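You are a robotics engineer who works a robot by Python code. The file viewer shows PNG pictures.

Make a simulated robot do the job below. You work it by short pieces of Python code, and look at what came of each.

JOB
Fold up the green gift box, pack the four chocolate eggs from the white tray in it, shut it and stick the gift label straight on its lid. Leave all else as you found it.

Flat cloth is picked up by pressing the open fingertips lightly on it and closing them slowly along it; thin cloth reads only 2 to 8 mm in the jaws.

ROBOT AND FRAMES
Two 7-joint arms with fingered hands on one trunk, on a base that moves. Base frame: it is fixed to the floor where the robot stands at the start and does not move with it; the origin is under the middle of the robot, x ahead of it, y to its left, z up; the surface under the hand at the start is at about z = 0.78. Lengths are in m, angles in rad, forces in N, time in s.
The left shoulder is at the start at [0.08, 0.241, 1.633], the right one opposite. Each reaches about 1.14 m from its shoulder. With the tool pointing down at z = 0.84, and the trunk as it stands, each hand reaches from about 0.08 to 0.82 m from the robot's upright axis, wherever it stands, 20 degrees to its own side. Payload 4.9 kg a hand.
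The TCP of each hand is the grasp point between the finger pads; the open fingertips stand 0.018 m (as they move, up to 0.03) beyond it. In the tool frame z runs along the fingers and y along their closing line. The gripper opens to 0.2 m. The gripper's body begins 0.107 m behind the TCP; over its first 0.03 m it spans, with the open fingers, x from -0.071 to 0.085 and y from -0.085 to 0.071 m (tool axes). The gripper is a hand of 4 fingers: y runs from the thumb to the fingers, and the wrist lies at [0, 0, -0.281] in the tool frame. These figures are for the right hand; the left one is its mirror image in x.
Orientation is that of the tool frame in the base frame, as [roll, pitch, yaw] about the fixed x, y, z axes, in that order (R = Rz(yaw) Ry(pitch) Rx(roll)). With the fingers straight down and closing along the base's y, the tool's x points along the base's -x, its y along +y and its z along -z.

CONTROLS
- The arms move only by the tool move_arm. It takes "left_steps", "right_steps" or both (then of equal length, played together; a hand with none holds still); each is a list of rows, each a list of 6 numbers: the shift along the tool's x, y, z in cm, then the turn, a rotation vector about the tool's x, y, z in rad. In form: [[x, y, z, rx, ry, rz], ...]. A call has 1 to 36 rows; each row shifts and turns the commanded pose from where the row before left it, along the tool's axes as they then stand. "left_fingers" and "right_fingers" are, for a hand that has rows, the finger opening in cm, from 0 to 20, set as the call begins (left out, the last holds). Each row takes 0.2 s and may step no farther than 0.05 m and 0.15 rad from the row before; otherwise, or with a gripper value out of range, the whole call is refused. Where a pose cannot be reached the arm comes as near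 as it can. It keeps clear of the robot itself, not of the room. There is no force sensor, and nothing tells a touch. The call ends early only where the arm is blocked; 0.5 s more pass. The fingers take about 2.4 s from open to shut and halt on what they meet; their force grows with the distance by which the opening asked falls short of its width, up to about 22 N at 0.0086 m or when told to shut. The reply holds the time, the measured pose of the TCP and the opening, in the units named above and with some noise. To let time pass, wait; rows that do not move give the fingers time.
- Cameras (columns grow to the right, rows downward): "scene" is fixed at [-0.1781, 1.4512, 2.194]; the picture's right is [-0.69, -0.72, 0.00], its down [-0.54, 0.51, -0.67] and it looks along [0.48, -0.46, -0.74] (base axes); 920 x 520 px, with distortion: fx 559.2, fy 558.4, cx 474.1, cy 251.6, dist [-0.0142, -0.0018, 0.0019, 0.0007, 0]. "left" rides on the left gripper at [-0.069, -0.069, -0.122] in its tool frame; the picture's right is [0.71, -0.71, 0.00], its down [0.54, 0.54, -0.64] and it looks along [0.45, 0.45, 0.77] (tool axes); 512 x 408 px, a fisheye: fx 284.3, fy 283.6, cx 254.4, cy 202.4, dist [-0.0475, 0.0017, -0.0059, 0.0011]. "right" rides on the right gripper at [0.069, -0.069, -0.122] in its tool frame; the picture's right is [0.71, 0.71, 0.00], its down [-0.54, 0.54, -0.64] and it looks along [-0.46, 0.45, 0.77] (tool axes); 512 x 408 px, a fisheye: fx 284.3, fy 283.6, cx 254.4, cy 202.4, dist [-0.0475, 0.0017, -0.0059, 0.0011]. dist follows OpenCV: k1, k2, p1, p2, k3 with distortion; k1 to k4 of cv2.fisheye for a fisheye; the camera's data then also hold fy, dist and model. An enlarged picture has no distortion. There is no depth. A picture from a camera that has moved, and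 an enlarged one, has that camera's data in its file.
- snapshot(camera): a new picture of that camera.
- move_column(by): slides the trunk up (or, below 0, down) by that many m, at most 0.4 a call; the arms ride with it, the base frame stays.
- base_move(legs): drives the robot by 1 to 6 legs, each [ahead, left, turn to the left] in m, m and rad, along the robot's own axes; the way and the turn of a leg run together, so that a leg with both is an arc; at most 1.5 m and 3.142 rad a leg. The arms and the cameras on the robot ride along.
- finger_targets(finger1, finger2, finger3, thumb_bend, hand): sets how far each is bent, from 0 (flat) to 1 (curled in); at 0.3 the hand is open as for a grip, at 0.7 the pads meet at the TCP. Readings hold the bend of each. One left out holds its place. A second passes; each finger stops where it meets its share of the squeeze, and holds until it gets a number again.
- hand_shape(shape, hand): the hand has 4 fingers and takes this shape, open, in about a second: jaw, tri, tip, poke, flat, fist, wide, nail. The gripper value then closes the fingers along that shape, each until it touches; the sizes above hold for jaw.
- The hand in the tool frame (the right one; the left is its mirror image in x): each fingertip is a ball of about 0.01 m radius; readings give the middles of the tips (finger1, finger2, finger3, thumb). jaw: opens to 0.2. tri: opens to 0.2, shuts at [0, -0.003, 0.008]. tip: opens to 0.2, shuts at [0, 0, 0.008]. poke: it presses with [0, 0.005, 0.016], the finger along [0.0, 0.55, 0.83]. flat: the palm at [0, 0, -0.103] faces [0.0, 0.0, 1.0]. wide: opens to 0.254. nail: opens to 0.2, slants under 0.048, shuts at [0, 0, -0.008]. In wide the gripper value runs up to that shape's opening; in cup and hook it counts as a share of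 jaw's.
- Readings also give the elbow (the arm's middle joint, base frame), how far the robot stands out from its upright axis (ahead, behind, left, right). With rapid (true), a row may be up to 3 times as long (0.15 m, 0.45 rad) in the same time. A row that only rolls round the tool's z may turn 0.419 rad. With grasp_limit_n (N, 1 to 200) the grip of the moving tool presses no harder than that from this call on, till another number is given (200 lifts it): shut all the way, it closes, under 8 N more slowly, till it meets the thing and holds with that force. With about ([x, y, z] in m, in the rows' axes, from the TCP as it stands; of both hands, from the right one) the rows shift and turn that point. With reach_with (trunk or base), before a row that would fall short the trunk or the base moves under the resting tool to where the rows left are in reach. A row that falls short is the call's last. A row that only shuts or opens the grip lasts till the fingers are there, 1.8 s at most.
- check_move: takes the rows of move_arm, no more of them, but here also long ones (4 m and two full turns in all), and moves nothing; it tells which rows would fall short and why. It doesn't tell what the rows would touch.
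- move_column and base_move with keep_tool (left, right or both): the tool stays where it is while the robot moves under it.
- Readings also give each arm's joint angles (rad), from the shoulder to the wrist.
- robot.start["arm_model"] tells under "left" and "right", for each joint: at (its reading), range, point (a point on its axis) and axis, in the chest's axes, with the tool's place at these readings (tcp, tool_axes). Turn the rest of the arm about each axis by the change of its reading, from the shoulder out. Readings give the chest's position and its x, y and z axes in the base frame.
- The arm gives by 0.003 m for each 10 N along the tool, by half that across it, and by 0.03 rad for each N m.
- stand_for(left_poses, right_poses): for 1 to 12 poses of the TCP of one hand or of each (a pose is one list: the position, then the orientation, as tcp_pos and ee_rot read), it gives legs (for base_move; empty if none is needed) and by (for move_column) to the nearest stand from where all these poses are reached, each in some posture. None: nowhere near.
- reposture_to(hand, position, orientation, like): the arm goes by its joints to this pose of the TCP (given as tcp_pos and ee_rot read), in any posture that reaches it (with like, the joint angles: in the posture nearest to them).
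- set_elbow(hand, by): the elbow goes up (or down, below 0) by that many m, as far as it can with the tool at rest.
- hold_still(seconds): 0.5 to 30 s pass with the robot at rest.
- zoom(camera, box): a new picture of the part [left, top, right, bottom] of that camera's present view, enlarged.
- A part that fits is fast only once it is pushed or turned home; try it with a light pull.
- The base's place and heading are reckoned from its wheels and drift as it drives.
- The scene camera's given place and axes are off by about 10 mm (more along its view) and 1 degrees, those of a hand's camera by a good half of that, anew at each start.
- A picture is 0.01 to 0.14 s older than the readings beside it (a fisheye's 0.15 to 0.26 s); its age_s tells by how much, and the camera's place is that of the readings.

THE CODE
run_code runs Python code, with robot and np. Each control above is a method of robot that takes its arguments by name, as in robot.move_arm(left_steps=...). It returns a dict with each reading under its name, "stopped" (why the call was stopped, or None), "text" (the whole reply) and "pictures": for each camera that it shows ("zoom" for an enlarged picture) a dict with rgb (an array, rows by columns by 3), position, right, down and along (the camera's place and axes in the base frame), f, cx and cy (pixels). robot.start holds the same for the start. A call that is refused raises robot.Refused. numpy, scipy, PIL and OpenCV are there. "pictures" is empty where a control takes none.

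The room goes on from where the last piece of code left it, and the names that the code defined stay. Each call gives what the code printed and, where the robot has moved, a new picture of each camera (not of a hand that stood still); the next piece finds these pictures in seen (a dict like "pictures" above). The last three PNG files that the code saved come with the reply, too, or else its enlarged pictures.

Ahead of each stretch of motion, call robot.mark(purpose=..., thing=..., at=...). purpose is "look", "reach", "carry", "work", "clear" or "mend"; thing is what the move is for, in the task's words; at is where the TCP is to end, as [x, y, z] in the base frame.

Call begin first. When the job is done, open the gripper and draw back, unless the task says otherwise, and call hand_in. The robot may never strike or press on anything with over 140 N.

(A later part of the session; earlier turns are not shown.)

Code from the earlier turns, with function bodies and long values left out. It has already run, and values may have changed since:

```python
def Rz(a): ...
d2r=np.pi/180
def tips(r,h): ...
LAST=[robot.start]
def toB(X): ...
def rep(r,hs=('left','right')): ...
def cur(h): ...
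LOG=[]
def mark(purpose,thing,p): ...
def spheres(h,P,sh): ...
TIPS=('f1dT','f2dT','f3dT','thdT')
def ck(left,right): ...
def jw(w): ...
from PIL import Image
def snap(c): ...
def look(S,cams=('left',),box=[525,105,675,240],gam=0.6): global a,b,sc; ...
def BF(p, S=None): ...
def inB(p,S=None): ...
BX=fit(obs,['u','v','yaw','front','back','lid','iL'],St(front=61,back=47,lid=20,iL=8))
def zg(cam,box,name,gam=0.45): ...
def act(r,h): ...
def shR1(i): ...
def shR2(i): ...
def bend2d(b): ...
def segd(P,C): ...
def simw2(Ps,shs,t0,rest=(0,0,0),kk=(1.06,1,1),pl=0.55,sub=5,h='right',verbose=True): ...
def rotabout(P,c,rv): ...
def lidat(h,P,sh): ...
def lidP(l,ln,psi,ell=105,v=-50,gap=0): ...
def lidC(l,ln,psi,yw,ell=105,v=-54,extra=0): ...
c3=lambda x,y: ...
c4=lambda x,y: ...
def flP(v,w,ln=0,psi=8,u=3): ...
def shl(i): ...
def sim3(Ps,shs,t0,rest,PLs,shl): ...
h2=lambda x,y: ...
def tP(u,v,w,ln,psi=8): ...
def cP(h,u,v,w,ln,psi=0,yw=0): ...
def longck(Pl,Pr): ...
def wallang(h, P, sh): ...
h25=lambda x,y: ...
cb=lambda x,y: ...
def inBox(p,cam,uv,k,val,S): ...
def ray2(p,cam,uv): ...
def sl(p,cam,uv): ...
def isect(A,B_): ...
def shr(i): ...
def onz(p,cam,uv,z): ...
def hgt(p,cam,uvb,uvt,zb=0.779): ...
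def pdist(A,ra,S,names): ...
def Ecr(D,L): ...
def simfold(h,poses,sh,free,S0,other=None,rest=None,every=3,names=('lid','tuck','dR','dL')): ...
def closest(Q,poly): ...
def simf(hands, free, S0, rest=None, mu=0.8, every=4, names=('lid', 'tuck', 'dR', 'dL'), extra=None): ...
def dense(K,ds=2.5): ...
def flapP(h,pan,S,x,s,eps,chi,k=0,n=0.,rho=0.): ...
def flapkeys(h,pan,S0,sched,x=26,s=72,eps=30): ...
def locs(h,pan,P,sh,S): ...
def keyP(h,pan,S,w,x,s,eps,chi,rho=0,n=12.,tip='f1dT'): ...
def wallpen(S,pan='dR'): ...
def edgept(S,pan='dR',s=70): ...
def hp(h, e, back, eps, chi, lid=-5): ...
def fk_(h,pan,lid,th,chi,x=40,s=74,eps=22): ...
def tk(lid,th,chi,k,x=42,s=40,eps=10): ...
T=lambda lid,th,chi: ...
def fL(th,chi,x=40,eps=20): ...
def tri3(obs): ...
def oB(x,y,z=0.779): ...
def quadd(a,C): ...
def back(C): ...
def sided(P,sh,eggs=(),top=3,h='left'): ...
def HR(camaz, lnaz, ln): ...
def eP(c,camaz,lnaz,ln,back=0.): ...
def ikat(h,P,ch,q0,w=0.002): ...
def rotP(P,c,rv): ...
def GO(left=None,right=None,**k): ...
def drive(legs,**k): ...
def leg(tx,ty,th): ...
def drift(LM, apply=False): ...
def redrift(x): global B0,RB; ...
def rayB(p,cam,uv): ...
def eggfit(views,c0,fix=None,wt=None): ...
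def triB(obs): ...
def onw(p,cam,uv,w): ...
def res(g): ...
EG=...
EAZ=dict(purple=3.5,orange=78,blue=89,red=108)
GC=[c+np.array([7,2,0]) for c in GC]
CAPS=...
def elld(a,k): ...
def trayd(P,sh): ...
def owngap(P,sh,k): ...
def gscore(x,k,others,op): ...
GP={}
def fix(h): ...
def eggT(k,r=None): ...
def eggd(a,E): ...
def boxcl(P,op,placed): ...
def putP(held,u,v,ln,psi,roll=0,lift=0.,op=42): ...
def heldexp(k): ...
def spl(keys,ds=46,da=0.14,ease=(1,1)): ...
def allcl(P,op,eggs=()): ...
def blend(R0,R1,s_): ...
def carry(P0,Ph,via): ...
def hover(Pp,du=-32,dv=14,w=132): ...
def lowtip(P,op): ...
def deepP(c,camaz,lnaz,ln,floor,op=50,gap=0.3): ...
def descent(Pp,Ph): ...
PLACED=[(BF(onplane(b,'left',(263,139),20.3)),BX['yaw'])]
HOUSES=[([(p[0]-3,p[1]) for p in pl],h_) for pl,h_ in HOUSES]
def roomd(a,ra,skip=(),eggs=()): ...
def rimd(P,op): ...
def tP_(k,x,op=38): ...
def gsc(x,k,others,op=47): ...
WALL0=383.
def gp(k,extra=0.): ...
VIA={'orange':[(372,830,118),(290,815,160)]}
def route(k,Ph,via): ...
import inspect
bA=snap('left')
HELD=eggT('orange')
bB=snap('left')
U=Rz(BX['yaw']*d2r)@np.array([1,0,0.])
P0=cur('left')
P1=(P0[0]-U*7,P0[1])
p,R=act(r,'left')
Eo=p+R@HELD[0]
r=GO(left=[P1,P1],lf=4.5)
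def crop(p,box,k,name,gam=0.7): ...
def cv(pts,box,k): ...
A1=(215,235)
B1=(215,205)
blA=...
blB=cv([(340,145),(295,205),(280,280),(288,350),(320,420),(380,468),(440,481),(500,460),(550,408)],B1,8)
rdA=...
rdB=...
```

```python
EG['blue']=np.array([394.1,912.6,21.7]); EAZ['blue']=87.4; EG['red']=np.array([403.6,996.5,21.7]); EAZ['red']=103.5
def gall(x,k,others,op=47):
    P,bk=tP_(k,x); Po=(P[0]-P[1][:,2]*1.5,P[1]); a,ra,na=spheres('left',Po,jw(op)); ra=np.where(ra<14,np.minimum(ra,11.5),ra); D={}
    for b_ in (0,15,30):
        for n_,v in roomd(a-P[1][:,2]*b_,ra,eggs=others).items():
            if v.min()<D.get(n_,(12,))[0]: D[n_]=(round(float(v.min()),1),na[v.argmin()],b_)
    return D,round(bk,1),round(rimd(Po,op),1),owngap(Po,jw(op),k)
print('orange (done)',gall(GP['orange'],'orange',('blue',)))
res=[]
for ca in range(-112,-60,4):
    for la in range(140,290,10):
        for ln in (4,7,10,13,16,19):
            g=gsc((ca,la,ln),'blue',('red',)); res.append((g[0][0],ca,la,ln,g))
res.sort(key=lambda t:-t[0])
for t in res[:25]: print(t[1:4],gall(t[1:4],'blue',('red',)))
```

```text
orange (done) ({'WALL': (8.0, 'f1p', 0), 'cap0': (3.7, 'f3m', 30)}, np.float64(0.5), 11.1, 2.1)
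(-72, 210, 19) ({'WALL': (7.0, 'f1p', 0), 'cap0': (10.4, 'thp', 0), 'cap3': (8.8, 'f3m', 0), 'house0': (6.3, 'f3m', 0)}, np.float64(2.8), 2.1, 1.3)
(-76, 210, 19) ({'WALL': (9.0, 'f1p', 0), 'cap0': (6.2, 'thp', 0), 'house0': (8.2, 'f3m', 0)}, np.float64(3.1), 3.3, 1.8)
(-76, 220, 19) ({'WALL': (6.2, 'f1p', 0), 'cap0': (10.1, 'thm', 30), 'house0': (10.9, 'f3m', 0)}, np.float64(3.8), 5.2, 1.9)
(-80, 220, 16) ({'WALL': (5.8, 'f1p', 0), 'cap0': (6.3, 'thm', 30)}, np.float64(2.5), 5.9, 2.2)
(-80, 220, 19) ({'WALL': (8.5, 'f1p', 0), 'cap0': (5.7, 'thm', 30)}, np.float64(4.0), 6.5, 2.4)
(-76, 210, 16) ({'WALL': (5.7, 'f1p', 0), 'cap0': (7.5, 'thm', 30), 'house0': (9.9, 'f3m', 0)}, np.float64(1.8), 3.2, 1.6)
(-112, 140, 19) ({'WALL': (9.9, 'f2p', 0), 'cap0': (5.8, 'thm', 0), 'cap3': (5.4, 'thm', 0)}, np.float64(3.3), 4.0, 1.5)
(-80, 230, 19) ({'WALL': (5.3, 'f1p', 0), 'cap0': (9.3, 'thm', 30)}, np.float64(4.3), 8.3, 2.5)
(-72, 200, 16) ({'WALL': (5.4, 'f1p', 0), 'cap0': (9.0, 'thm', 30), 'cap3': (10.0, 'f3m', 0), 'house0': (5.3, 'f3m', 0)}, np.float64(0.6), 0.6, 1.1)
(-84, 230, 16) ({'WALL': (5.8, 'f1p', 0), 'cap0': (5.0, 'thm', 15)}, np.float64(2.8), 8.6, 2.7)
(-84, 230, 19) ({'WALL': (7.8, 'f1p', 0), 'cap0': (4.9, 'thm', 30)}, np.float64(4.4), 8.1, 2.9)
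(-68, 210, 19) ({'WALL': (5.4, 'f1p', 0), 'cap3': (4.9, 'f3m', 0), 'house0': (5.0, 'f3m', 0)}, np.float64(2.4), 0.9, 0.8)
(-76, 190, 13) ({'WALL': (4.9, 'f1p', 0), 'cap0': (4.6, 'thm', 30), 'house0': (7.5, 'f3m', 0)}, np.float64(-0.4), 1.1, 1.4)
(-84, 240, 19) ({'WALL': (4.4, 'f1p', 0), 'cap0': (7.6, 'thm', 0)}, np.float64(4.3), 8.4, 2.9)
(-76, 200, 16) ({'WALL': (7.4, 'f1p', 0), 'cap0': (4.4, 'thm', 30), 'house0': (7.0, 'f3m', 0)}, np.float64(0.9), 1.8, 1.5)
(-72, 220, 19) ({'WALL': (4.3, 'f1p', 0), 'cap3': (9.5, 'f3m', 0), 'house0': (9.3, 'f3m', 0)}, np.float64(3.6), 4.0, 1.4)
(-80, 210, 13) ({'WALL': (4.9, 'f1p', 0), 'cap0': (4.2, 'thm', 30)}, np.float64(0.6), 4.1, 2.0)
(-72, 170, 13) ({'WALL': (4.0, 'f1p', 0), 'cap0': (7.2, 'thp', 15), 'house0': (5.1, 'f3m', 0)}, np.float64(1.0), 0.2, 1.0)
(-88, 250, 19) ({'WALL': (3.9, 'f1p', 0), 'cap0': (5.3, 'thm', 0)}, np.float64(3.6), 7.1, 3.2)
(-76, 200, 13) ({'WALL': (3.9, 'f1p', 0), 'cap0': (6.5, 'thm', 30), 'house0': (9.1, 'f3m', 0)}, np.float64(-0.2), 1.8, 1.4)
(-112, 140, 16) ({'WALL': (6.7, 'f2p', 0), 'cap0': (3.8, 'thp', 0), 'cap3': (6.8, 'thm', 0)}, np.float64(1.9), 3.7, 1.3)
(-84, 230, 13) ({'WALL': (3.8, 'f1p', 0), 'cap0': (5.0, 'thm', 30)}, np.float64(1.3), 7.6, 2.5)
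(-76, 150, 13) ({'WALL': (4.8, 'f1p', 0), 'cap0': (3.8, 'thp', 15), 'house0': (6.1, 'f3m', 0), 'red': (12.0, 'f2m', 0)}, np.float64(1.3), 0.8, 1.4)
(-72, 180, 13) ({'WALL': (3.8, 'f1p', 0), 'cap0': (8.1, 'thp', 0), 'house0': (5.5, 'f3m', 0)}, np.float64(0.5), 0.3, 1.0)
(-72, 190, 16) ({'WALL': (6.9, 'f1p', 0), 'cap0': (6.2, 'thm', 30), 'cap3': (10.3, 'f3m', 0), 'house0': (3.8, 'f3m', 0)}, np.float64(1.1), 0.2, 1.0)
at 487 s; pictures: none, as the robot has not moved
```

```python
GP['blue']=np.array([-78,208,14.3]); print(gall(GP['blue'],'blue',('red',)))
def room_cl(P,op,eggs):
    a,ra,na=spheres('left',P,jw(op)); ra=np.where(ra<14,np.minimum(ra,11.5),ra); D=roomd(a,ra,eggs=eggs); return sorted((round(float(v.min()),1),na[v.argmin()],k) for k,v in D.items())[:3]
Pg=gp('blue',0); print(Pg[0],Pg[1][:,2])
for hgt in (10,20,34,50,70,90,110,130):
    base=Pg[0]-Pg[1][:,2]*min(hgt,34)+[0,0,max(0,hgt-34)]; best=None
    for du in range(-30,12,2):
        for dv in range(-20,21,2):
            c=room_cl((base+[du,dv,0],Pg[1]),47,('red','blue') if hgt>=34 else ('red',)); sc_=min(c[0][0],12)-0.05*np.hypot(du,dv)
            if best is None or sc_>best[0]: best=(sc_,du,dv,c)
    print(hgt,base.round(0),room_cl((base,Pg[1]),47,('red','blue'))[:2],'|',best[1:])
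```

```text
({'WALL': (5.4, 'f1p', 0), 'cap0': (5.3, 'thm', 30), 'house0': (11.1, 'f3m', 0)}, np.float64(1.0), 3.4, 1.8)
[392.13814705 911.55686429  30.41700177] [ 0.21808718  0.11595901 -0.96901573]
10 [390. 910.  40.] [(3.6, 'thdT', 'blue'), (5.4, 'thp', 'cap0')] | (-4, -10, [(9.8, 'f3m', 'cap3'), (10.3, 'f1p', 'WALL'), (10.5, 'thp', 'cap0')])
20 [388. 909.  50.] [(6.3, 'thp', 'cap0'), (8.5, 'thdT', 'blue')] | (-4, -14, [(12.0, 'f1p', 'WALL'), (12.7, 'f3d', 'cap3'), (12.7, 'thm', 'cap0')])
34 [385. 908.  63.] [(5.3, 'thm', 'cap0'), (12.1, 'f1p', 'WALL')] | (-2, -14, [(12.9, 'f1p', 'WALL'), (13.0, 'thm', 'cap0'), (15.0, 'f2dT', 'blue')])
50 [385. 908.  79.] [(8.5, 'thm', 'cap0'), (12.1, 'f1p', 'WALL')] | (-2, -12, [(12.0, 'thm', 'cap0'), (13.1, 'f1p', 'WALL'), (30.9, 'f2dT', 'blue')])
70 [385. 908.  99.] [(12.1, 'f1p', 'WALL'), (16.5, 'thm', 'cap0')] | (0, 0, [(12.1, 'f1p', 'WALL'), (16.5, 'thm', 'cap0'), (45.9, 'thdT', 'blue')])
90 [385. 908. 119.] [(12.1, 'f1p', 'WALL'), (29.8, 'thd', 'cap0')] | (0, 0, [(12.1, 'f1p', 'WALL'), (29.8, 'thd', 'cap0'), (63.7, 'thdT', 'blue')])
110 [385. 908. 139.] [(12.1, 'f1p', 'WALL'), (44.6, 'thd', 'cap0')] | (0, 0, [(12.1, 'f1p', 'WALL'), (44.6, 'thd', 'cap0'), (82.2, 'thdT', 'blue')])
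130 [385. 908. 159.] [(12.1, 'f1p', 'WALL'), (61.2, 'thdT', 'cap0')] | (0, 0, [(12.1, 'f1p', 'WALL'), (61.2, 'thdT', 'cap0'), (101.1, 'thdT', 'blue')])
at 487 s; pictures: none, as the robot has not moved
```

```python
def route(k,Ph,via,P0=None):
    P0=P0 or gp(k,34); pts=via+[(165,775,190),(85,640,158),(52,480,124),(-5,290,124),BF((-62,125,142))]
    return [P0]+[(np.array(p,float),blend(P0[1],Ph[1],s_)) for p,s_ in zip(pts,[0]*len(via)+[0.05,0.22,0.45,0.72,0.94])]+[Ph]
Pp=cur('left'); Ph=hover(Pp,du=-38,dv=22,w=128)
VIA['blue']=[(381,902,110),(345,885,150),(270,845,175)]
Pre=(gp('blue',34)[0]+[-1,-4,14],gp('blue',0)[1])
keys=[Pp]+descent(Pp,Ph)[::-1][1:]+route('blue',Ph,VIA['blue'],Pre)[::-1]
rows_=spl(keys); print(len(rows_))
for P in rows_: print(P[0].round(0),allcl(P,46,eggs=('blue','red')))
print(ck(rows_,None))
```

```text
30
[-39. -26.  50.] (4.0, 'f3p', 'lid')
[-46. -17.  79.] (8.8, 'palm', 'tuck')
[-65.  -7. 118.] (1.6, 'palm', 'tuck')
[-83.  27. 135.] (23.1, 'palm', 'tuck')
[-90.  71. 140.] (27.4, 'f3p', 'dL')
[-93. 115. 142.] (45.7, 'f3m', 'dL')
[-85. 159. 140.] (31.0, 'f2m', 'dL')
[-64. 198. 135.] (27.5, 'f2p', 'dL')
[-38. 234. 129.] (63.6, 'f2p', 'dL')
[-14. 271. 125.] (84.9, 'f1p', 'dL')
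[  3. 313. 124.] (87.2, 'f3dT', 'BRICK')
[ 18. 355. 124.] (77.7, 'f3dT', 'BRICK')
[ 31. 398. 124.] (75.4, 'thdT', 'BRICK')
[ 42. 441. 124.] (77.1, 'thdT', 'BRICK')
[ 53. 485. 124.] (79.8, 'f2d', 'acard')
[ 62. 528. 129.] (79.6, 'f2d', 'acard')
[ 69. 571. 139.] (83.4, 'f2d', 'acard')
[ 78. 614. 151.] (87.9, 'f2d', 'acard')
[ 90. 655. 162.] (80.9, 'f2d', 'cap2')
[108. 695. 173.] (53.5, 'f2dT', 'cap2')
[131. 732. 183.] (49.5, 'f2dT', 'cap2')
[158. 767. 190.] (43.6, 'thdT', 'cap2')
[191. 797. 188.] (39.9, 'thdT', 'cap2')
[228. 821. 183.] (43.4, 'thd', 'cap2')
[267. 843. 176.] (63.8, 'thm', 'cap2')
[305. 864. 166.] (61.3, 'thdT', 'cap0')
[342. 884. 151.] (41.1, 'thdT', 'cap0')
[374. 899. 125.] (20.1, 'f1p', 'WALL')
[383. 903.  95.] (11.9, 'f1p', 'WALL')
[384. 904.  77.] (8.3, 'thm', 'cap0')
every row is in reach
at 487 s; pictures: scene
```

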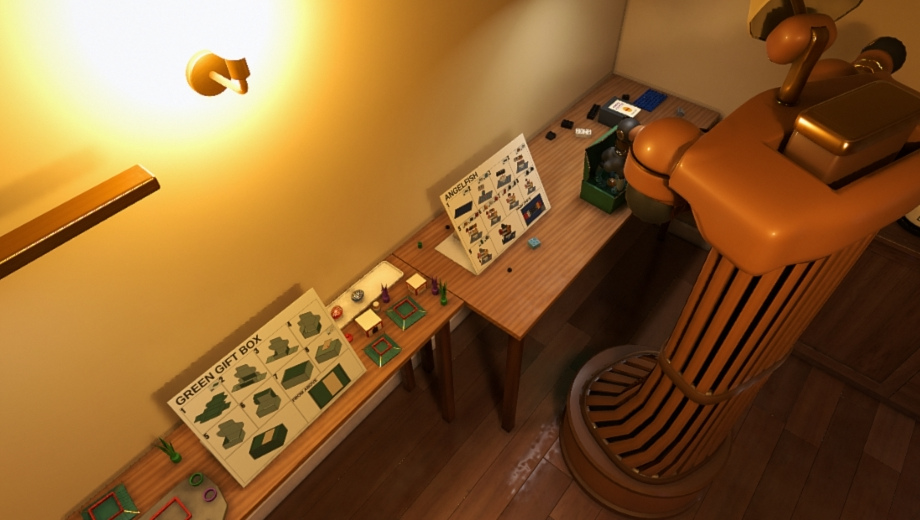

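```python
q=inB(Pp[0]); R_=Pp[1]
def outkeys(Pp,Ph):
    q=inB(Pp[0]); dv=(inB(Ph[0])-q)[1]
    return [(BF((q[0]-1.5,q[1]+2.5,q[2]+20)),Pp[1]),(BF((2,q[1]+dv*0.3,66)),Pp[1]),(BF((-14,q[1]+dv*0.6,96)),Pp[1])]
Ph=(BF((-34,q[1]+22,126)),R_); ok=outkeys(Pp,Ph)
keys=ok+route('blue',Ph,VIA['blue'],Pre)[::-1]
rows_=[(BF((q[0]-0.5,q[1]+1,q[2]+8)),R_),ok[0]]+spl(keys,ease=(1,1))
for P in rows_[:9]: print(inB(P[0]).round(0),boxcl(P,45,PLACED[:1]))
print(len(rows_),min(allcl(P,46,eggs=('blue','red')) for P in rows_[8:]))
assert min(boxcl(P,45,PLACED[:1])[0][0] for P in rows_[:9])>2
mark('reach','blue chocolate egg',gp('blue',0)[0])
r=GO(left=rows_)
bC=snap('left'); zC=zg('left',[100,40,420,330],'a.png',0.9)
```

```text
[ 10. -18.  40.] [(3.2, 'f3p', 'lid'), (3.7, 'f3p', 'back'), (7.7, 'egg')]
[  9. -16.  52.] [(5.3, 'f3p', 'lid'), (8.5, 'thp', 'front'), (15.3, 'egg')]
[  1. -11.  68.] [(10.6, 'thm', 'front'), (14.5, 'f3p', 'lid'), (31.3, 'egg')]
[-14.  -5.  96.] [(10.0, 'palm', 'tuck'), (12.7, 'thm', 'front'), (56.3, 'egg')]
[-37.  10. 129.] [(18.9, 'palm', 'tuck'), (26.4, 'thdT', 'front'), (95.0, 'egg')]
[-49.  53. 138.] [(32.7, 'f3p', 'dL'), (33.3, 'palm', 'tuck'), (128.4, 'egg')]
[-58.  97. 141.] [(37.1, 'f3p', 'dL'), (38.6, 'thdT', 'oL'), (164.4, 'egg')]
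[-62. 143. 141.] [(43.9, 'f2m', 'dL'), (46.1, 'f1dT', 'sL'), (202.5, 'egg')]
[-50. 186. 137.] [(22.8, 'f2p', 'dL'), (59.0, 'f1dT', 'oL'), (232.9, 'egg')]
31 (8.3, 'thm', 'cap0')
t 494.1 stopped None base [0.1048, 0.3336, -0.224] chest z 1.3821
  left tcpB [384.  903.1  78.2] err [ 0.3 -0.5  0.8] [ 7. -1. -0.] w 0.0458 wide [0.61, 0.61, 0.61, 0.61]
    tipsB [[412.0, 886.5, 74.2], [402.7, 931.4, 77.1], [359.4, 921.8, 66.6], [369.0, 877.2, 62.8]] q [0.133, 1.141, 1.576, 1.295, -1.026, -1.23, -0.031]
at 494 s; pictures: scene, left, a.png
```

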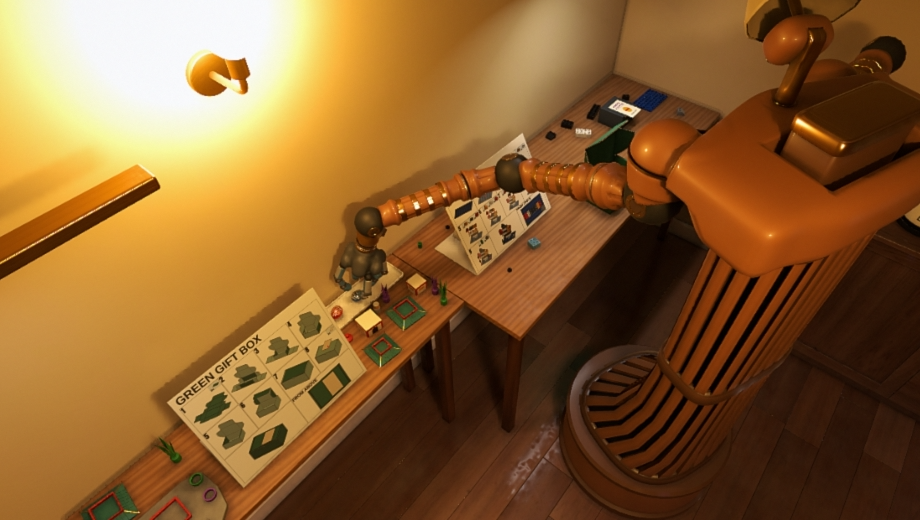

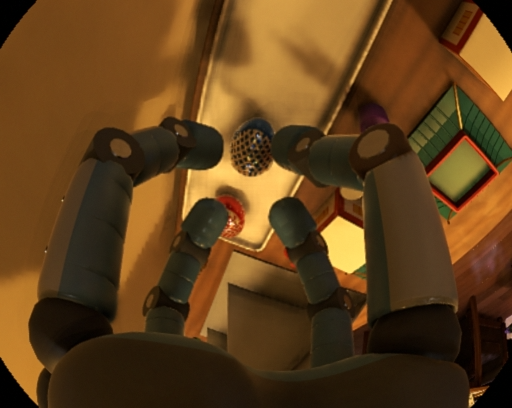

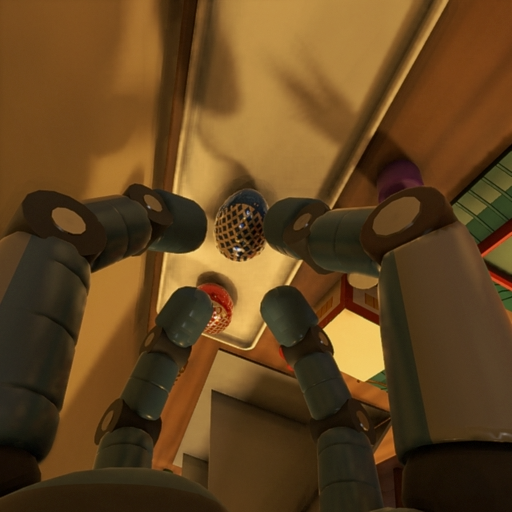

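```python
z1=zg('left',[212,105,292,185],'a.png',0.7); z2=zg('scene',[330,235,420,325],'b.png',0.7); z3=zg('scene',[575,115,655,215],'c.png',0.5)
def ov_egg(p,cam,c,az,name):
    im=Image.open(name).convert('RGB'); dr=ImageDraw.Draw(im)
    from scipy.spatial import ConvexHull
    th,ph=np.meshgrid(np.linspace(0,np.pi,30),np.linspace(0,2*np.pi,40)); X=np.stack([23.7*np.cos(th),17.3*np.sin(th)*np.cos(ph),17.3*np.sin(th)*np.sin(ph)],-1).reshape(-1,3)@Rz(az*d2r).T+c
    return X
```

```text
at 494 s; pictures: a.png, b.png, c.png
```

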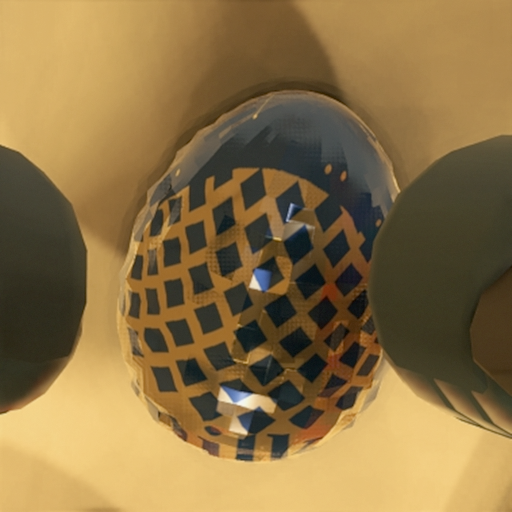

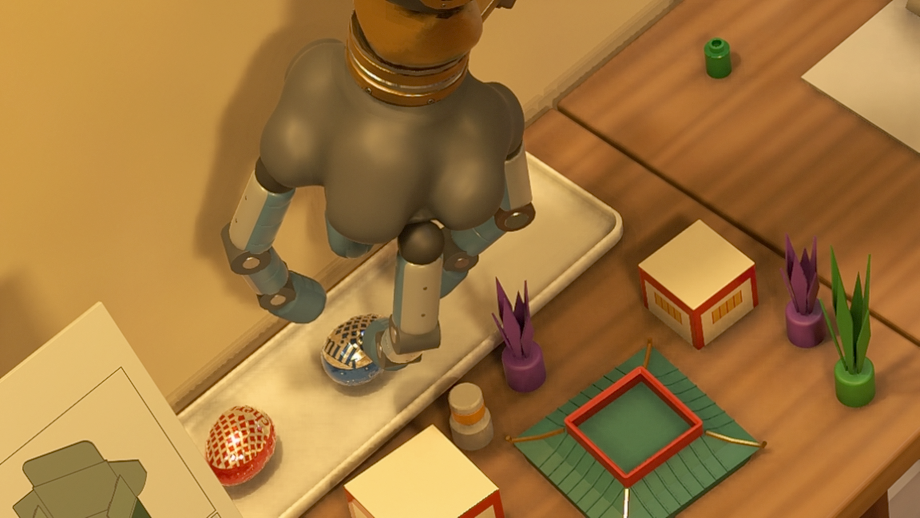

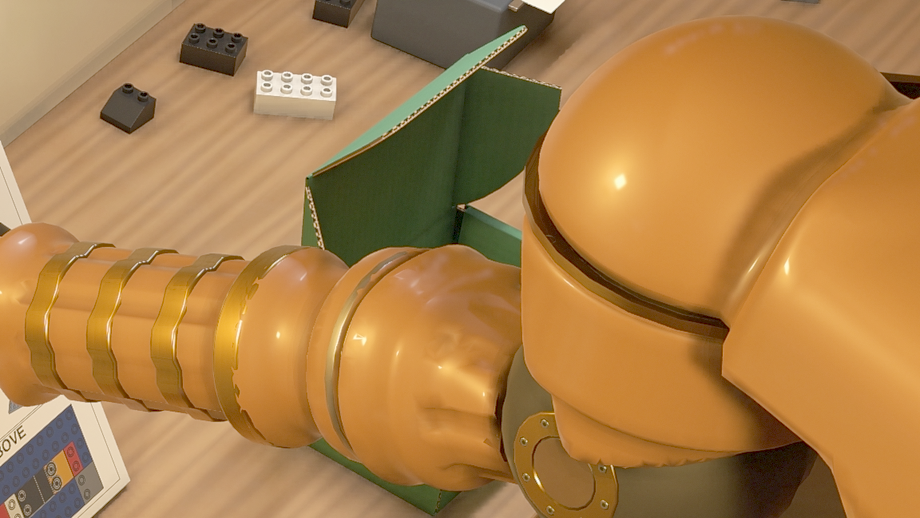

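```python
blC=[(290,91),(240,105),(195,135),(155,185),(128,245),(118,310),(125,365),(150,415),(195,448),(250,461),(300,452),(345,425),(378,385),(398,188),(378,142),(340,105)]
xb=eggfit([(z1,'left',blC)],EG['blue'],fix=(21.7,23.7,17.3))
xb=eggfit([(z1,'left',blC),(bA,'left',blA),(bB,'left',blB)],EG['blue'],fix=(21.7,23.7,17.3),wt=[2,1,1])
for uv,h_ in [((523,351),20),((497,278),80),((527,279),80)]: print(onw(z2,'scene',uv,h_))
```

```text
[392.8 910.3  21.7  23.7  17.3  87.2] rms 0.27
[393.1 910.4  22.1  24.   17.1  87.1] rms 0.88
[316.  862.1  20. ]
[323.2 864.   80. ]
[309.6 855.5  80. ]
at 494 s; pictures: none, as the robot has not moved
```

```python
EG['blue']=np.array([392.9,910.4,21.7]); EAZ['blue']=87.2
print(gall(GP['blue'],'blue',('red',),48))
err=act(LAST[0],'left')[0]-cur('left')[0]; err=np.array([0,0,1.0])
Rg=gp('blue',0)[1]; rows_=[(gp('blue',32)[0]+[0,-2,0]-err,Rg),(gp('blue',18)[0]-err,Rg),(gp('blue',8)[0]-err,Rg),(gp('blue',3)[0]-err,Rg)]
r=GO(left=rows_,lf=4.9); print(gp('blue',3)[0])
z1=zg('left',[150,90,350,290],'a.png',0.8); z2=zg('scene',[330,235,420,325],'b.png',0.7)
```

```text
({'WALL': (6.1, 'f1p', 0), 'cap0': (5.9, 'thm', 30), 'house0': (10.1, 'f3m', 0)}, np.float64(1.0), 2.4, 2.2)
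t 495.2 stopped None base [0.1048, 0.3336, -0.224] chest z 1.3824
  left tcpB [389.  909.1  33.6] err [-1.3  0.1  1.3] [ 8.  1. -0.] w 0.0496 wide [0.6, 0.6, 0.6, 0.6]
    tipsB [[419.1, 891.2, 29.9], [409.2, 938.9, 33.5], [362.1, 928.1, 21.8], [373.7, 882.2, 18.2]] q [0.178, 1.105, 1.592, 1.187, -1.018, -1.157, 0.003]
[390.2838855  909.00898725  33.32404897]
at 495 s; pictures: scene, left, a.png, b.png
```

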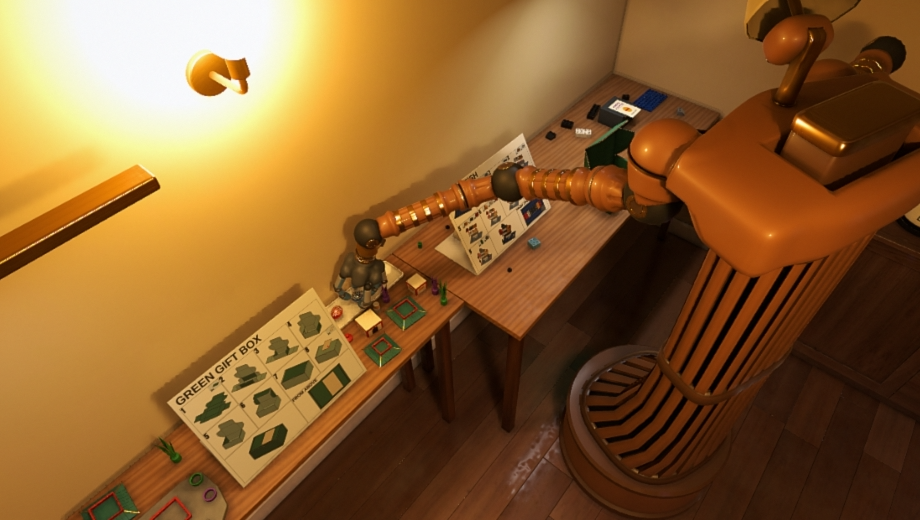

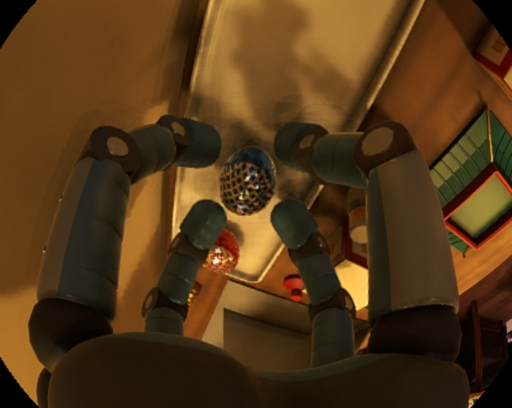

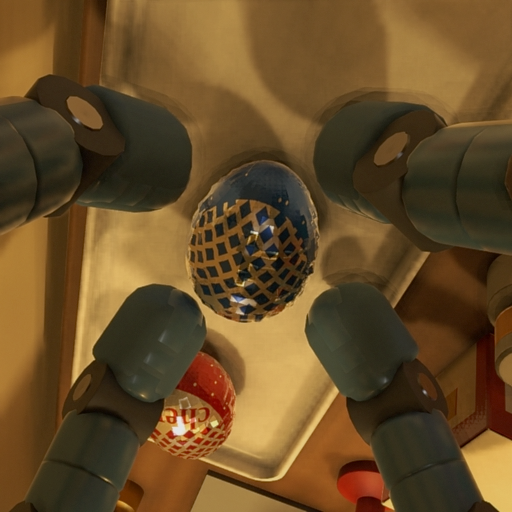

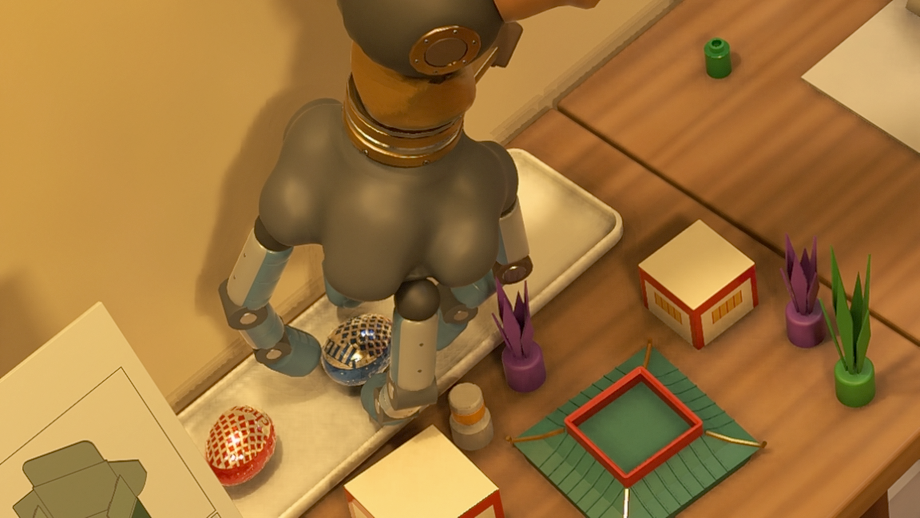

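```python
zR=z1
blD=[(265,160),(230,168),(203,195),(189,235),(190,275),(205,305),(235,321),(270,318),(300,293),(317,255),(318,215),(300,178)]
xb=eggfit([(z1,'left',blD)],EG['blue'],fix=(21.7,23.7,17.3))
if np.linalg.norm(xb[:2]-EG['blue'][:2])<3: EG['blue'][:2]=(EG['blue'][:2]+xb[:2])/2
err=act(LAST[0],'left')[0]-cur('left')[0]; err[:2]*=0.7
Pg=gp('blue',0); T1=(gp('blue',1.0)[0]-err,Pg[1]); T2=(Pg[0]-err,Pg[1])
r=GO(left=[T1],lf=4.4,quiet=True)
r=GO(left=[T2,T2,T2],lf=3.0,grasp_limit_n=8)
bA=zg('left',[150,130,350,330],'a.png',0.8)
```

```text
[393.7 910.3  21.7  23.7  17.2  89.9] rms 0.24
t 496.6 stopped None base [0.1048, 0.3336, -0.224] chest z 1.3824
  left tcpB [391.5 910.3  31.7] err [-0.7  1.1  2.6] [ 7. -1. -0.] w 0.045 wide [0.64, 0.63, 0.64, 0.61]
    tipsB [[414.0, 896.4, 29.6], [407.1, 934.0, 32.4], [370.3, 925.3, 23.0], [377.4, 887.1, 19.5]] q [0.187, 1.103, 1.588, 1.169, -1.019, -1.15, 0.012]
at 497 s; pictures: scene, left, a.png
```

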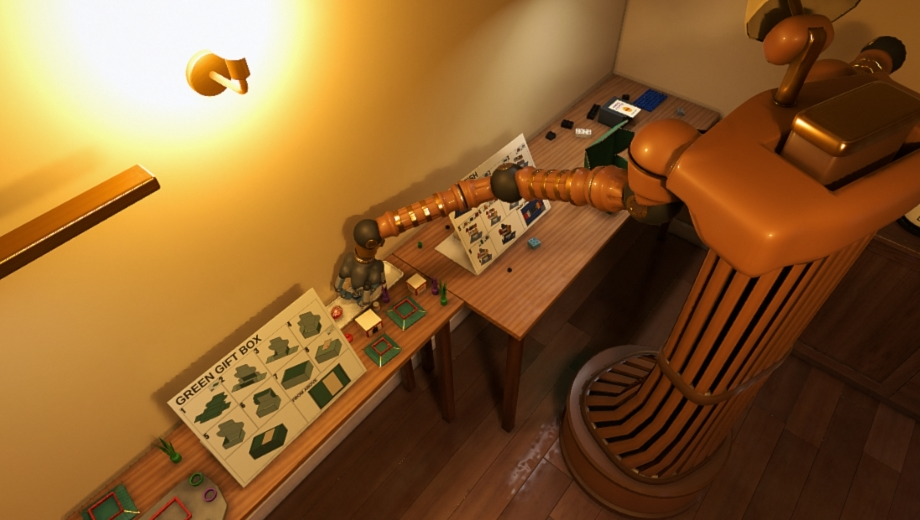

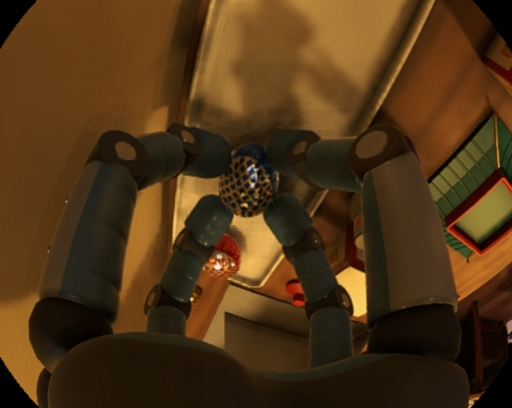

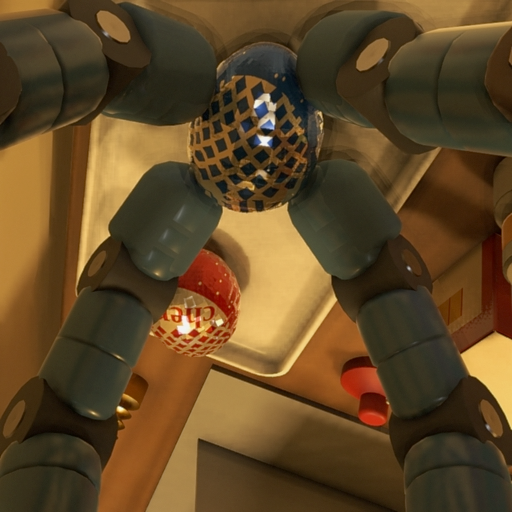

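```python
print(np.array(LAST[0]['left_fingertips'])*1000)
s_=robot.snapshot(camera='left'); print(s_.keys()); print(s_['text'][:1500])
z2=zg('scene',[345,275,395,320],'b.png',0.7)
```

```text
[[-26.   -0.2   5.3]
 [  0.1  27.8   5.6]
 [ 26.8  -0.6   5.6]
 [  0.2 -29.1   5.9]]
dict_keys(['stopped', 'text', 'taken', 'pictures'])
taken
at 497 s; pictures: b.png
```

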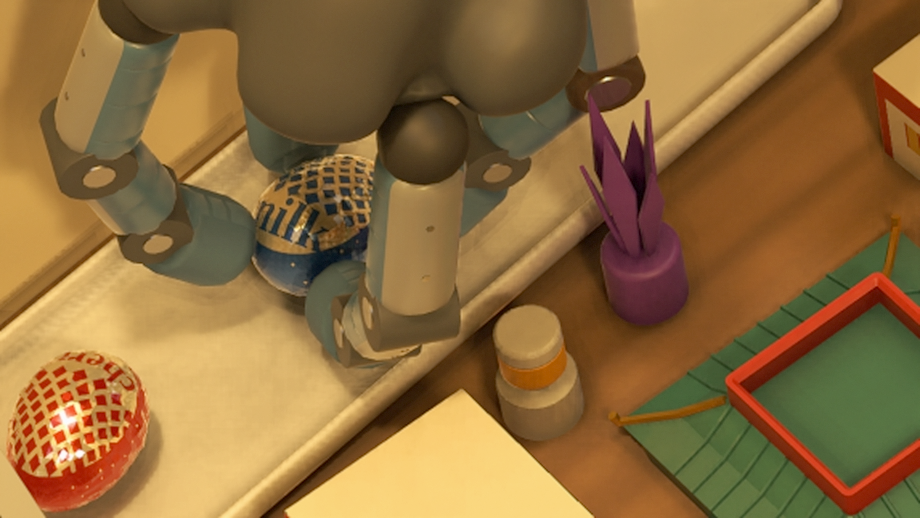

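```python
for r_ in LOG[-40:]:
    t_=np.array(r_['left_fingertips'])*1000
    print(r_['t'],r_['left_grip_width'],r_['left_bend'],np.hypot(t_[:,0],t_[:,1]).round(1),t_[:,2].round(1),act(r_,'left')[0].round(1))
print(LOG[-1]['text'][:1500])
```

```text
383.3 0.0002 [0.7, 0.68, 0.69, 0.7] [ 7.2 12.4  9.3  8.7] [ 9.  10.8  9.9  8. ] [-58.3 -96.3  25. ]
387.9 0.0002 [0.7, 0.68, 0.69, 0.7] [ 7.2 11.7  9.3 10.2] [ 9.  11.   9.9  8.4] [  7.7 160.5 148.5]
389.8 0.0409 [0.62, 0.62, 0.62, 0.62] [31.2 31.9 30.1 31.1] [8.  8.6 7.6 8. ] [ 82.  112.2 146.4]
391.5 0.0083 [0.69, 0.69, 0.69, 0.68] [13.6 12.  13.1 14.2] [7.9 8.1 8.4 7.9] [ 81.4 112.  146.6]
395.1 0.0083 [0.7, 0.7, 0.7, 0.68] [10.3  9.6 11.9 12.2] [7.  7.8 7.4 6.8] [ 35.5  82.4 164.2]
396.2 0.0083 [0.7, 0.7, 0.7, 0.68] [ 9.8  9.6 11.9 12.2] [6.9 7.8 7.4 6.8] [ 31.2  62.5 163.2]
400.1 0.0482 [0.61, 0.61, 0.6, 0.6] [32.7 33.7 33.4 32.5] [7.  8.  8.  7.9] [-116.3  368.1  237.4]
402.9 0.0482 [0.61, 0.61, 0.6, 0.6] [32.7 33.7 33.4 32.5] [7.  8.  8.  7.9] [-114.9  368.7  238.8]
405.7 0.0482 [0.61, 0.61, 0.6, 0.6] [32.7 33.7 33.4 32.5] [7.  8.  8.  7.9] [-116.4  366.5  238. ]
409.0 0.0482 [0.61, 0.61, 0.6, 0.6] [32.7 33.7 33.4 32.5] [7.  8.  8.  7.9] [ 65.3 617.7 237.6]
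411.2 0.0581 [0.59, 0.59, 0.58, 0.58] [37.9 37.6 38.7 37.9] [7.7 8.4 8.2 8.1] [326.  801.2 127.9]
412.9 0.0495 [0.6, 0.6, 0.6, 0.6] [34.7 33.6 35.4 34.4] [8.  7.9 7.5 7.6] [370.6 768.4  69.5]
414.1 0.0496 [0.6, 0.6, 0.6, 0.6] [34.7 33.6 35.4 34.4] [8.  7.9 7.5 7.6] [373.  779.5  36.8]
415.8 0.0339 [0.64, 0.62, 0.62, 0.63] [25.1 29.8 27.5 27.9] [8.1 9.2 8.7 8.7] [375.1 777.8  34.1]
417.3 0.0334 [0.65, 0.63, 0.63, 0.63] [24.  28.  27.  26.5] [7.6 8.3 9.1 8.3] [367.9 771.4  76.1]
425.8 0.0 [0.69, 0.68, 0.69, 0.7] [ 9.9 12.4 10.8 10.7] [10.1 10.4 10.4 10.2] [-78.9 -42.4 137.4]
440.3 0.0 [0.69, 0.68, 0.69, 0.7] [10.4 12.4 10.8 10.7] [ 9.7 10.4 10.4 10.2] [130.   94.2 159. ]
445.2 0.0 [0.69, 0.68, 0.69, 0.7] [10.4 12.4 10.8 10.7] [ 9.7 10.4 10.4 10.2] [130.9  94.  160.6]
450.6 0.0519 [0.6, 0.6, 0.6, 0.59] [35.7 35.5 33.8 35.8] [8.1 8.8 9.2 7.8] [65.4 19.3 52.1]
452.2 0.0519 [0.6, 0.6, 0.6, 0.59] [35.7 35.  33.8 35.8] [8.1 8.  9.2 7.8] [50.  18.7 25.5]
453.2 0.0369 [0.63, 0.64, 0.63, 0.63] [27.  27.9 29.4 26. ] [6.9 8.2 8.2 7.9] [50.4 17.4 24.6]
454.2 0.0378 [0.63, 0.64, 0.63, 0.62] [27.  26.6 29.4 27. ] [6.9 8.1 8.2 6.7] [59.2 21.7 45.9]
456.8 0.0374 [0.63, 0.64, 0.63, 0.62] [27.  26.6 28.9 27. ] [6.9 8.1 8.  6.7] [-57.1 240.  130.8]
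459.4 0.0374 [0.63, 0.64, 0.63, 0.62] [27.  26.6 28.9 27. ] [6.9 8.1 8.  6.7] [-124.6  -30.7  127.5]
461.9 0.0374 [0.63, 0.64, 0.63, 0.62] [27.  26.6 28.9 27. ] [6.9 8.1 8.  6.7] [-85.  -58.6  32.1]
464.2 0.0444 [0.61, 0.61, 0.61, 0.61] [32.3 32.3 31.8 32.3] [7.7 8.1 7.8 8.1] [-119.3  -31.5  127.7]
470.7 0.0482 [0.61, 0.6, 0.6, 0.6] [33.7 33.5 34.1 33.8] [7.9 8.2 8.9 7.3] [389.  836.1  92.3]
472.1 0.0482 [0.61, 0.6, 0.6, 0.6] [33.7 33.5 34.1 33.8] [7.9 8.2 8.9 7.3] [398.9 833.1  35.2]
472.7 0.0459 [0.62, 0.62, 0.62, 0.61] [30.3 29.8 29.9 30.5] [7.4 6.8 7.6 7. ] [400.1 831.4  29.9]
473.9 0.0369 [0.63, 0.63, 0.63, 0.63] [26.9 27.6 27.  25.8] [7.3 7.  8.1 7.9] [399.4 830.7  29.6]
475.0 0.0373 [0.63, 0.63, 0.63, 0.63] [26.9 28.  27.2 27. ] [7.3 8.2 7.5 7.9] [391.7 832.   62.4]
481.4 0.036 [0.63, 0.63, 0.64, 0.63] [26.5 27.9 27.1 26.4] [8.7 7.4 7.3 8.4] [-116.9    4.9  126. ]
483.1 0.036 [0.63, 0.63, 0.63, 0.63] [26.5 28.1 27.2 26.4] [8.7 7.9 8.4 8.4] [-82.1 -21.5  31.1]
484.9 0.0366 [0.63, 0.63, 0.63, 0.63] [26.5 28.1 27.3 26.4] [8.7 7.9 7.1 8.4] [-32.3 -27.1  29.2]
485.5 0.0366 [0.63, 0.63, 0.63, 0.63] [26.5 28.1 27.3 26.4] [8.7 7.9 7.1 8.4] [-40.5 -27.7  30.7]
486.8 0.045 [0.61, 0.61, 0.61, 0.61] [31.8 32.1 32.  32.6] [8.  7.9 8.1 8.4] [-40.2 -27.8  30.7]
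494.1 0.0458 [0.61, 0.61, 0.61, 0.61] [31.8 32.8 32.  32.6] [8.  8.6 8.1 8.4] [384.  903.1  78.2]
495.2 0.0496 [0.6, 0.6, 0.6, 0.6] [34.3 35.  34.1 33.6] [7.9 8.2 7.9 8.3] [389.  909.1  33.6]
495.9 0.0471 [0.62, 0.62, 0.62, 0.61] [29.5 29.  30.  30.9] [6.8 7.2 7.6 6.8] [391.6 908.8  32.3]
496.6 0.045 [0.64, 0.63, 0.64, 0.61] [26.  27.8 26.8 29.1] [5.3 5.6 5.6 5.9] [391.5 910.3  31.7]
t: 496.6
left_tcp_pos: [0.8771, 0.9832, 0.8107]
left_ee_rot: [2.916, 0.117, 2.785]
left_grip_width: 0.045
left_shape: wide
left_bend: [0.64, 0.63, 0.64, 0.61]
left_fingertips: [[-0.026, -0.0002, 0.0053], [0.0001, 0.0278, 0.0056], [0.0268, -0.0006, 0.0056], [0.0002, -0.0291, 0.0059]]
left_joint angles: [0.187, 1.103, 1.588, 1.169, -1.019, -1.15, 0.012]
left_elbow: [0.6348, 0.5793, 1.1813]
right_tcp_pos: [0.4393, -0.0947, 0.8547]
right_ee_rot: [2.637, -0.09, 2.083]
right_grip_width: 0.0
right_shape: wide
right_bend: [0.69, 0.7, 0.69, 0.7]
right_fingertips: [[0.0114, 0.0004, 0.0089], [0.0001, 0.0084, 0.0088], [-0.0109, 0.0002, 0.01], [0.0001, -0.008, 0.0086]]
right_joint angles: [1.389, 1.721, -2.553, 2.286, 0.525, -0.286, 0.738]
right_elbow: [0.1305, -0.3653, 1.4171]
left joints allow a turn about the tool's z of: [3.316, -2.967]
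trunk travel left (down, up): [-0.4, 0.44]
robot x, y, heading: [0.1048, 0.3336, -0.224]
stands out: [0.689, 0.3, 0.875, 0.765]
chest position: [0.1074, 0.333, 1.3824]
chest axes: [[0.9753, -0.2208, -0.0036], [0.2208, 0.9753, 0.0004], [0.0034, -0.0012, 1.0]]
at 497 s; pictures: none, as the robot has not moved
```

```python
r=robot.hold_still(seconds=0.5); LOG.append(r); rep(r,('left',)); print(np.array(r['left_fingertips'])*1000)
bA=zg('left',[150,130,350,330],'a.png',0.8)
```

```text
t 497.1 stopped None base [0.1048, 0.3337, -0.224] chest z 1.3824
  left tcpB [391.4 910.2  31.7] err [-0.8  1.   2.6] [ 7. -1. -0.] w 0.045 wide [0.64, 0.63, 0.64, 0.61]
    tipsB [[414.0, 896.3, 29.6], [407.1, 933.9, 32.4], [370.2, 925.2, 23.0], [377.4, 887.0, 19.5]] q [0.187, 1.103, 1.588, 1.169, -1.019, -1.152, 0.012]
[[-26.   -0.2   5.3]
 [  0.1  27.8   5.6]
 [ 26.8  -0.6   5.6]
 [  0.2 -29.1   5.9]]
at 497 s; pictures: scene, a.png
```

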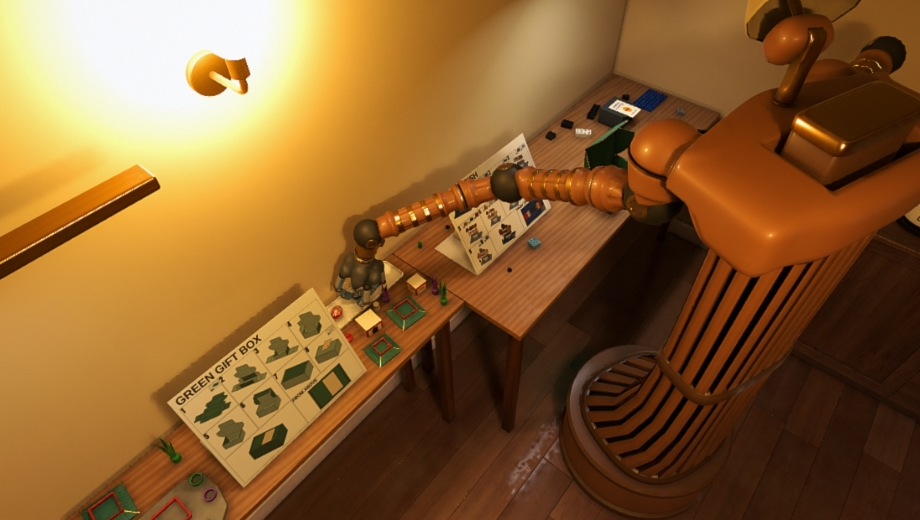

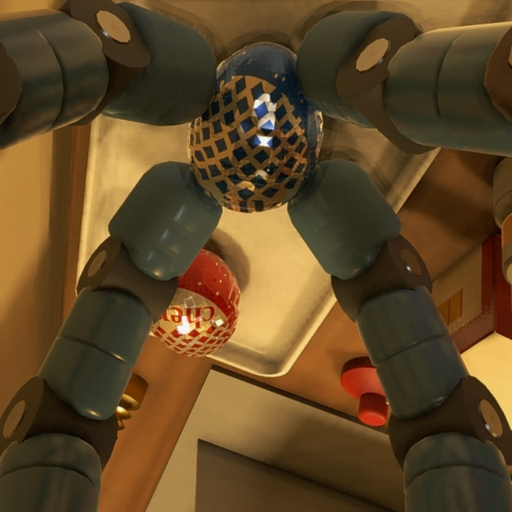

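```python
mark('mend','blue chocolate egg',Pg[0])
T3=(cur('left')[0]+[0,0,-0.5],Pg[1])
r=GO(left=[T3,T3],lf=4.5); print(np.array(r['left_fingertips'])*1000)
z1=zg('left',[150,90,350,290],'a.png',0.8)
```

```text
t 497.9 stopped None base [0.1048, 0.3336, -0.224] chest z 1.3824
  left tcpB [392.1 909.2  30.1] err [-0.1 -0.   1.5] [ 7. -3.  0.] w 0.0439 wide [0.64, 0.63, 0.64, 0.61]
    tipsB [[417.0, 894.5, 27.2], [408.7, 933.5, 30.0], [370.9, 924.2, 21.4], [378.3, 886.4, 16.5]] q [0.188, 1.101, 1.587, 1.166, -1.019, -1.15, 0.014]
[[-28.3   0.2   6.5]
 [ -0.3  28.6   6.7]
 [ 26.8  -0.6   5.6]
 [  0.4 -29.    7.3]]
at 498 s; pictures: scene, a.png
```

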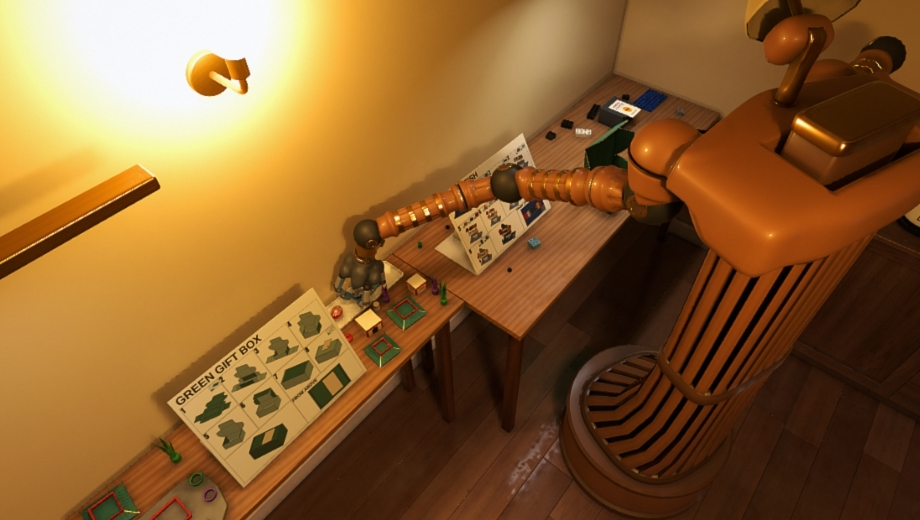

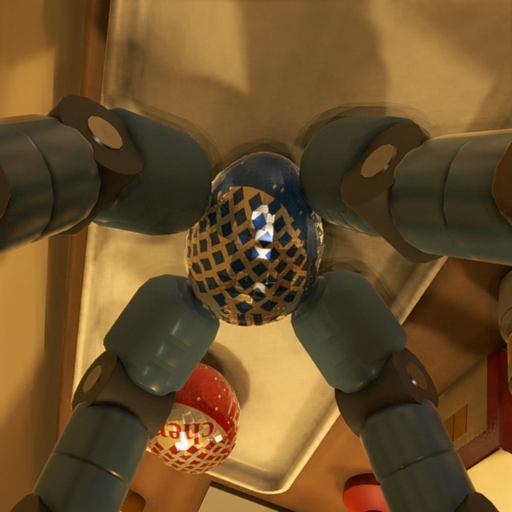

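```python
for ln in (14.3,12.5,11,9.5):
    x=np.array([-78,208,ln]); P,bk=tP_('blue',x); P=(P[0]+[0,0,-1.5],P[1]); a_,ra,na=spheres('left',P,jw(42))
    print(ln,round(bk,1),P[0].round(1),room_cl(P,42,('red',)),[a_[na.index(n)][2].round(1) for n in TIPS])
```

```text
14.3 1.0 [391.3 909.3  28.9] [(6.6, 'thp', 'cap0'), (7.3, 'f1p', 'WALL'), (10.4, 'f3m', 'house0')] [np.float64(24.9), np.float64(27.9), np.float64(17.5), np.float64(14.5)]
12.5 0.2 [391.7 909.5  28.2] [(5.5, 'f1p', 'WALL'), (7.6, 'thp', 'cap0'), (11.4, 'f3m', 'house0')] [np.float64(23.6), np.float64(26.3), np.float64(17.1), np.float64(14.5)]
11 -0.5 [392.  909.7  27.6] [(4.0, 'f1p', 'WALL'), (8.4, 'thp', 'cap0'), (12.1, 'f3m', 'house0')] [np.float64(22.6), np.float64(24.9), np.float64(16.9), np.float64(14.6)]
9.5 -1.1 [392.3 909.8  27. ] [(2.6, 'f1p', 'WALL'), (9.2, 'thp', 'cap0'), (12.9, 'f3m', 'house0')] [np.float64(21.6), np.float64(23.6), np.float64(16.6), np.float64(14.6)]
at 498 s; pictures: none, as the robot has not moved
```

```python
GP['blue']=np.array([-78,208,11.5]); Pg=gp('blue',0); err=np.array([-0.1,0,1.5])
T4=(Pg[0]+[0,0,-1.5]-err,Pg[1])
r=GO(left=[T4,T4],quiet=True); t_=toB(tips(r,'left'))*1000; print(t_.round(1))
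r=GO(left=[T4,T4,T4],lf=3.0,grasp_limit_n=8); print(np.array(r['left_fingertips'])*1000)
z1=zg('left',[150,90,350,290],'a.png',0.8)
```

```text
[[415.9 896.2  23.2]
 [407.8 935.2  25.5]
 [368.9 926.4  18.8]
 [376.7 887.5  15.8]]
t 499.8 stopped None base [0.1048, 0.3336, -0.224] chest z 1.3824
  left tcpB [391.3 911.   26.9] err [-0.7  1.4  0.6] [ 4. -0. -1.] w 0.0439 wide [0.64, 0.63, 0.64, 0.61]
    tipsB [[414.5, 897.3, 23.6], [406.6, 935.3, 26.0], [369.0, 926.5, 18.8], [376.8, 887.6, 15.8]] q [0.23, 1.112, 1.573, 1.1, -1.065, -1.183, 0.051]
[[-26.5   0.3   6. ]
 [  0.8  28.    5.9]
 [ 27.8  -0.5   5.5]
 [  0.2 -29.1   6. ]]
at 500 s; pictures: scene, a.png
```

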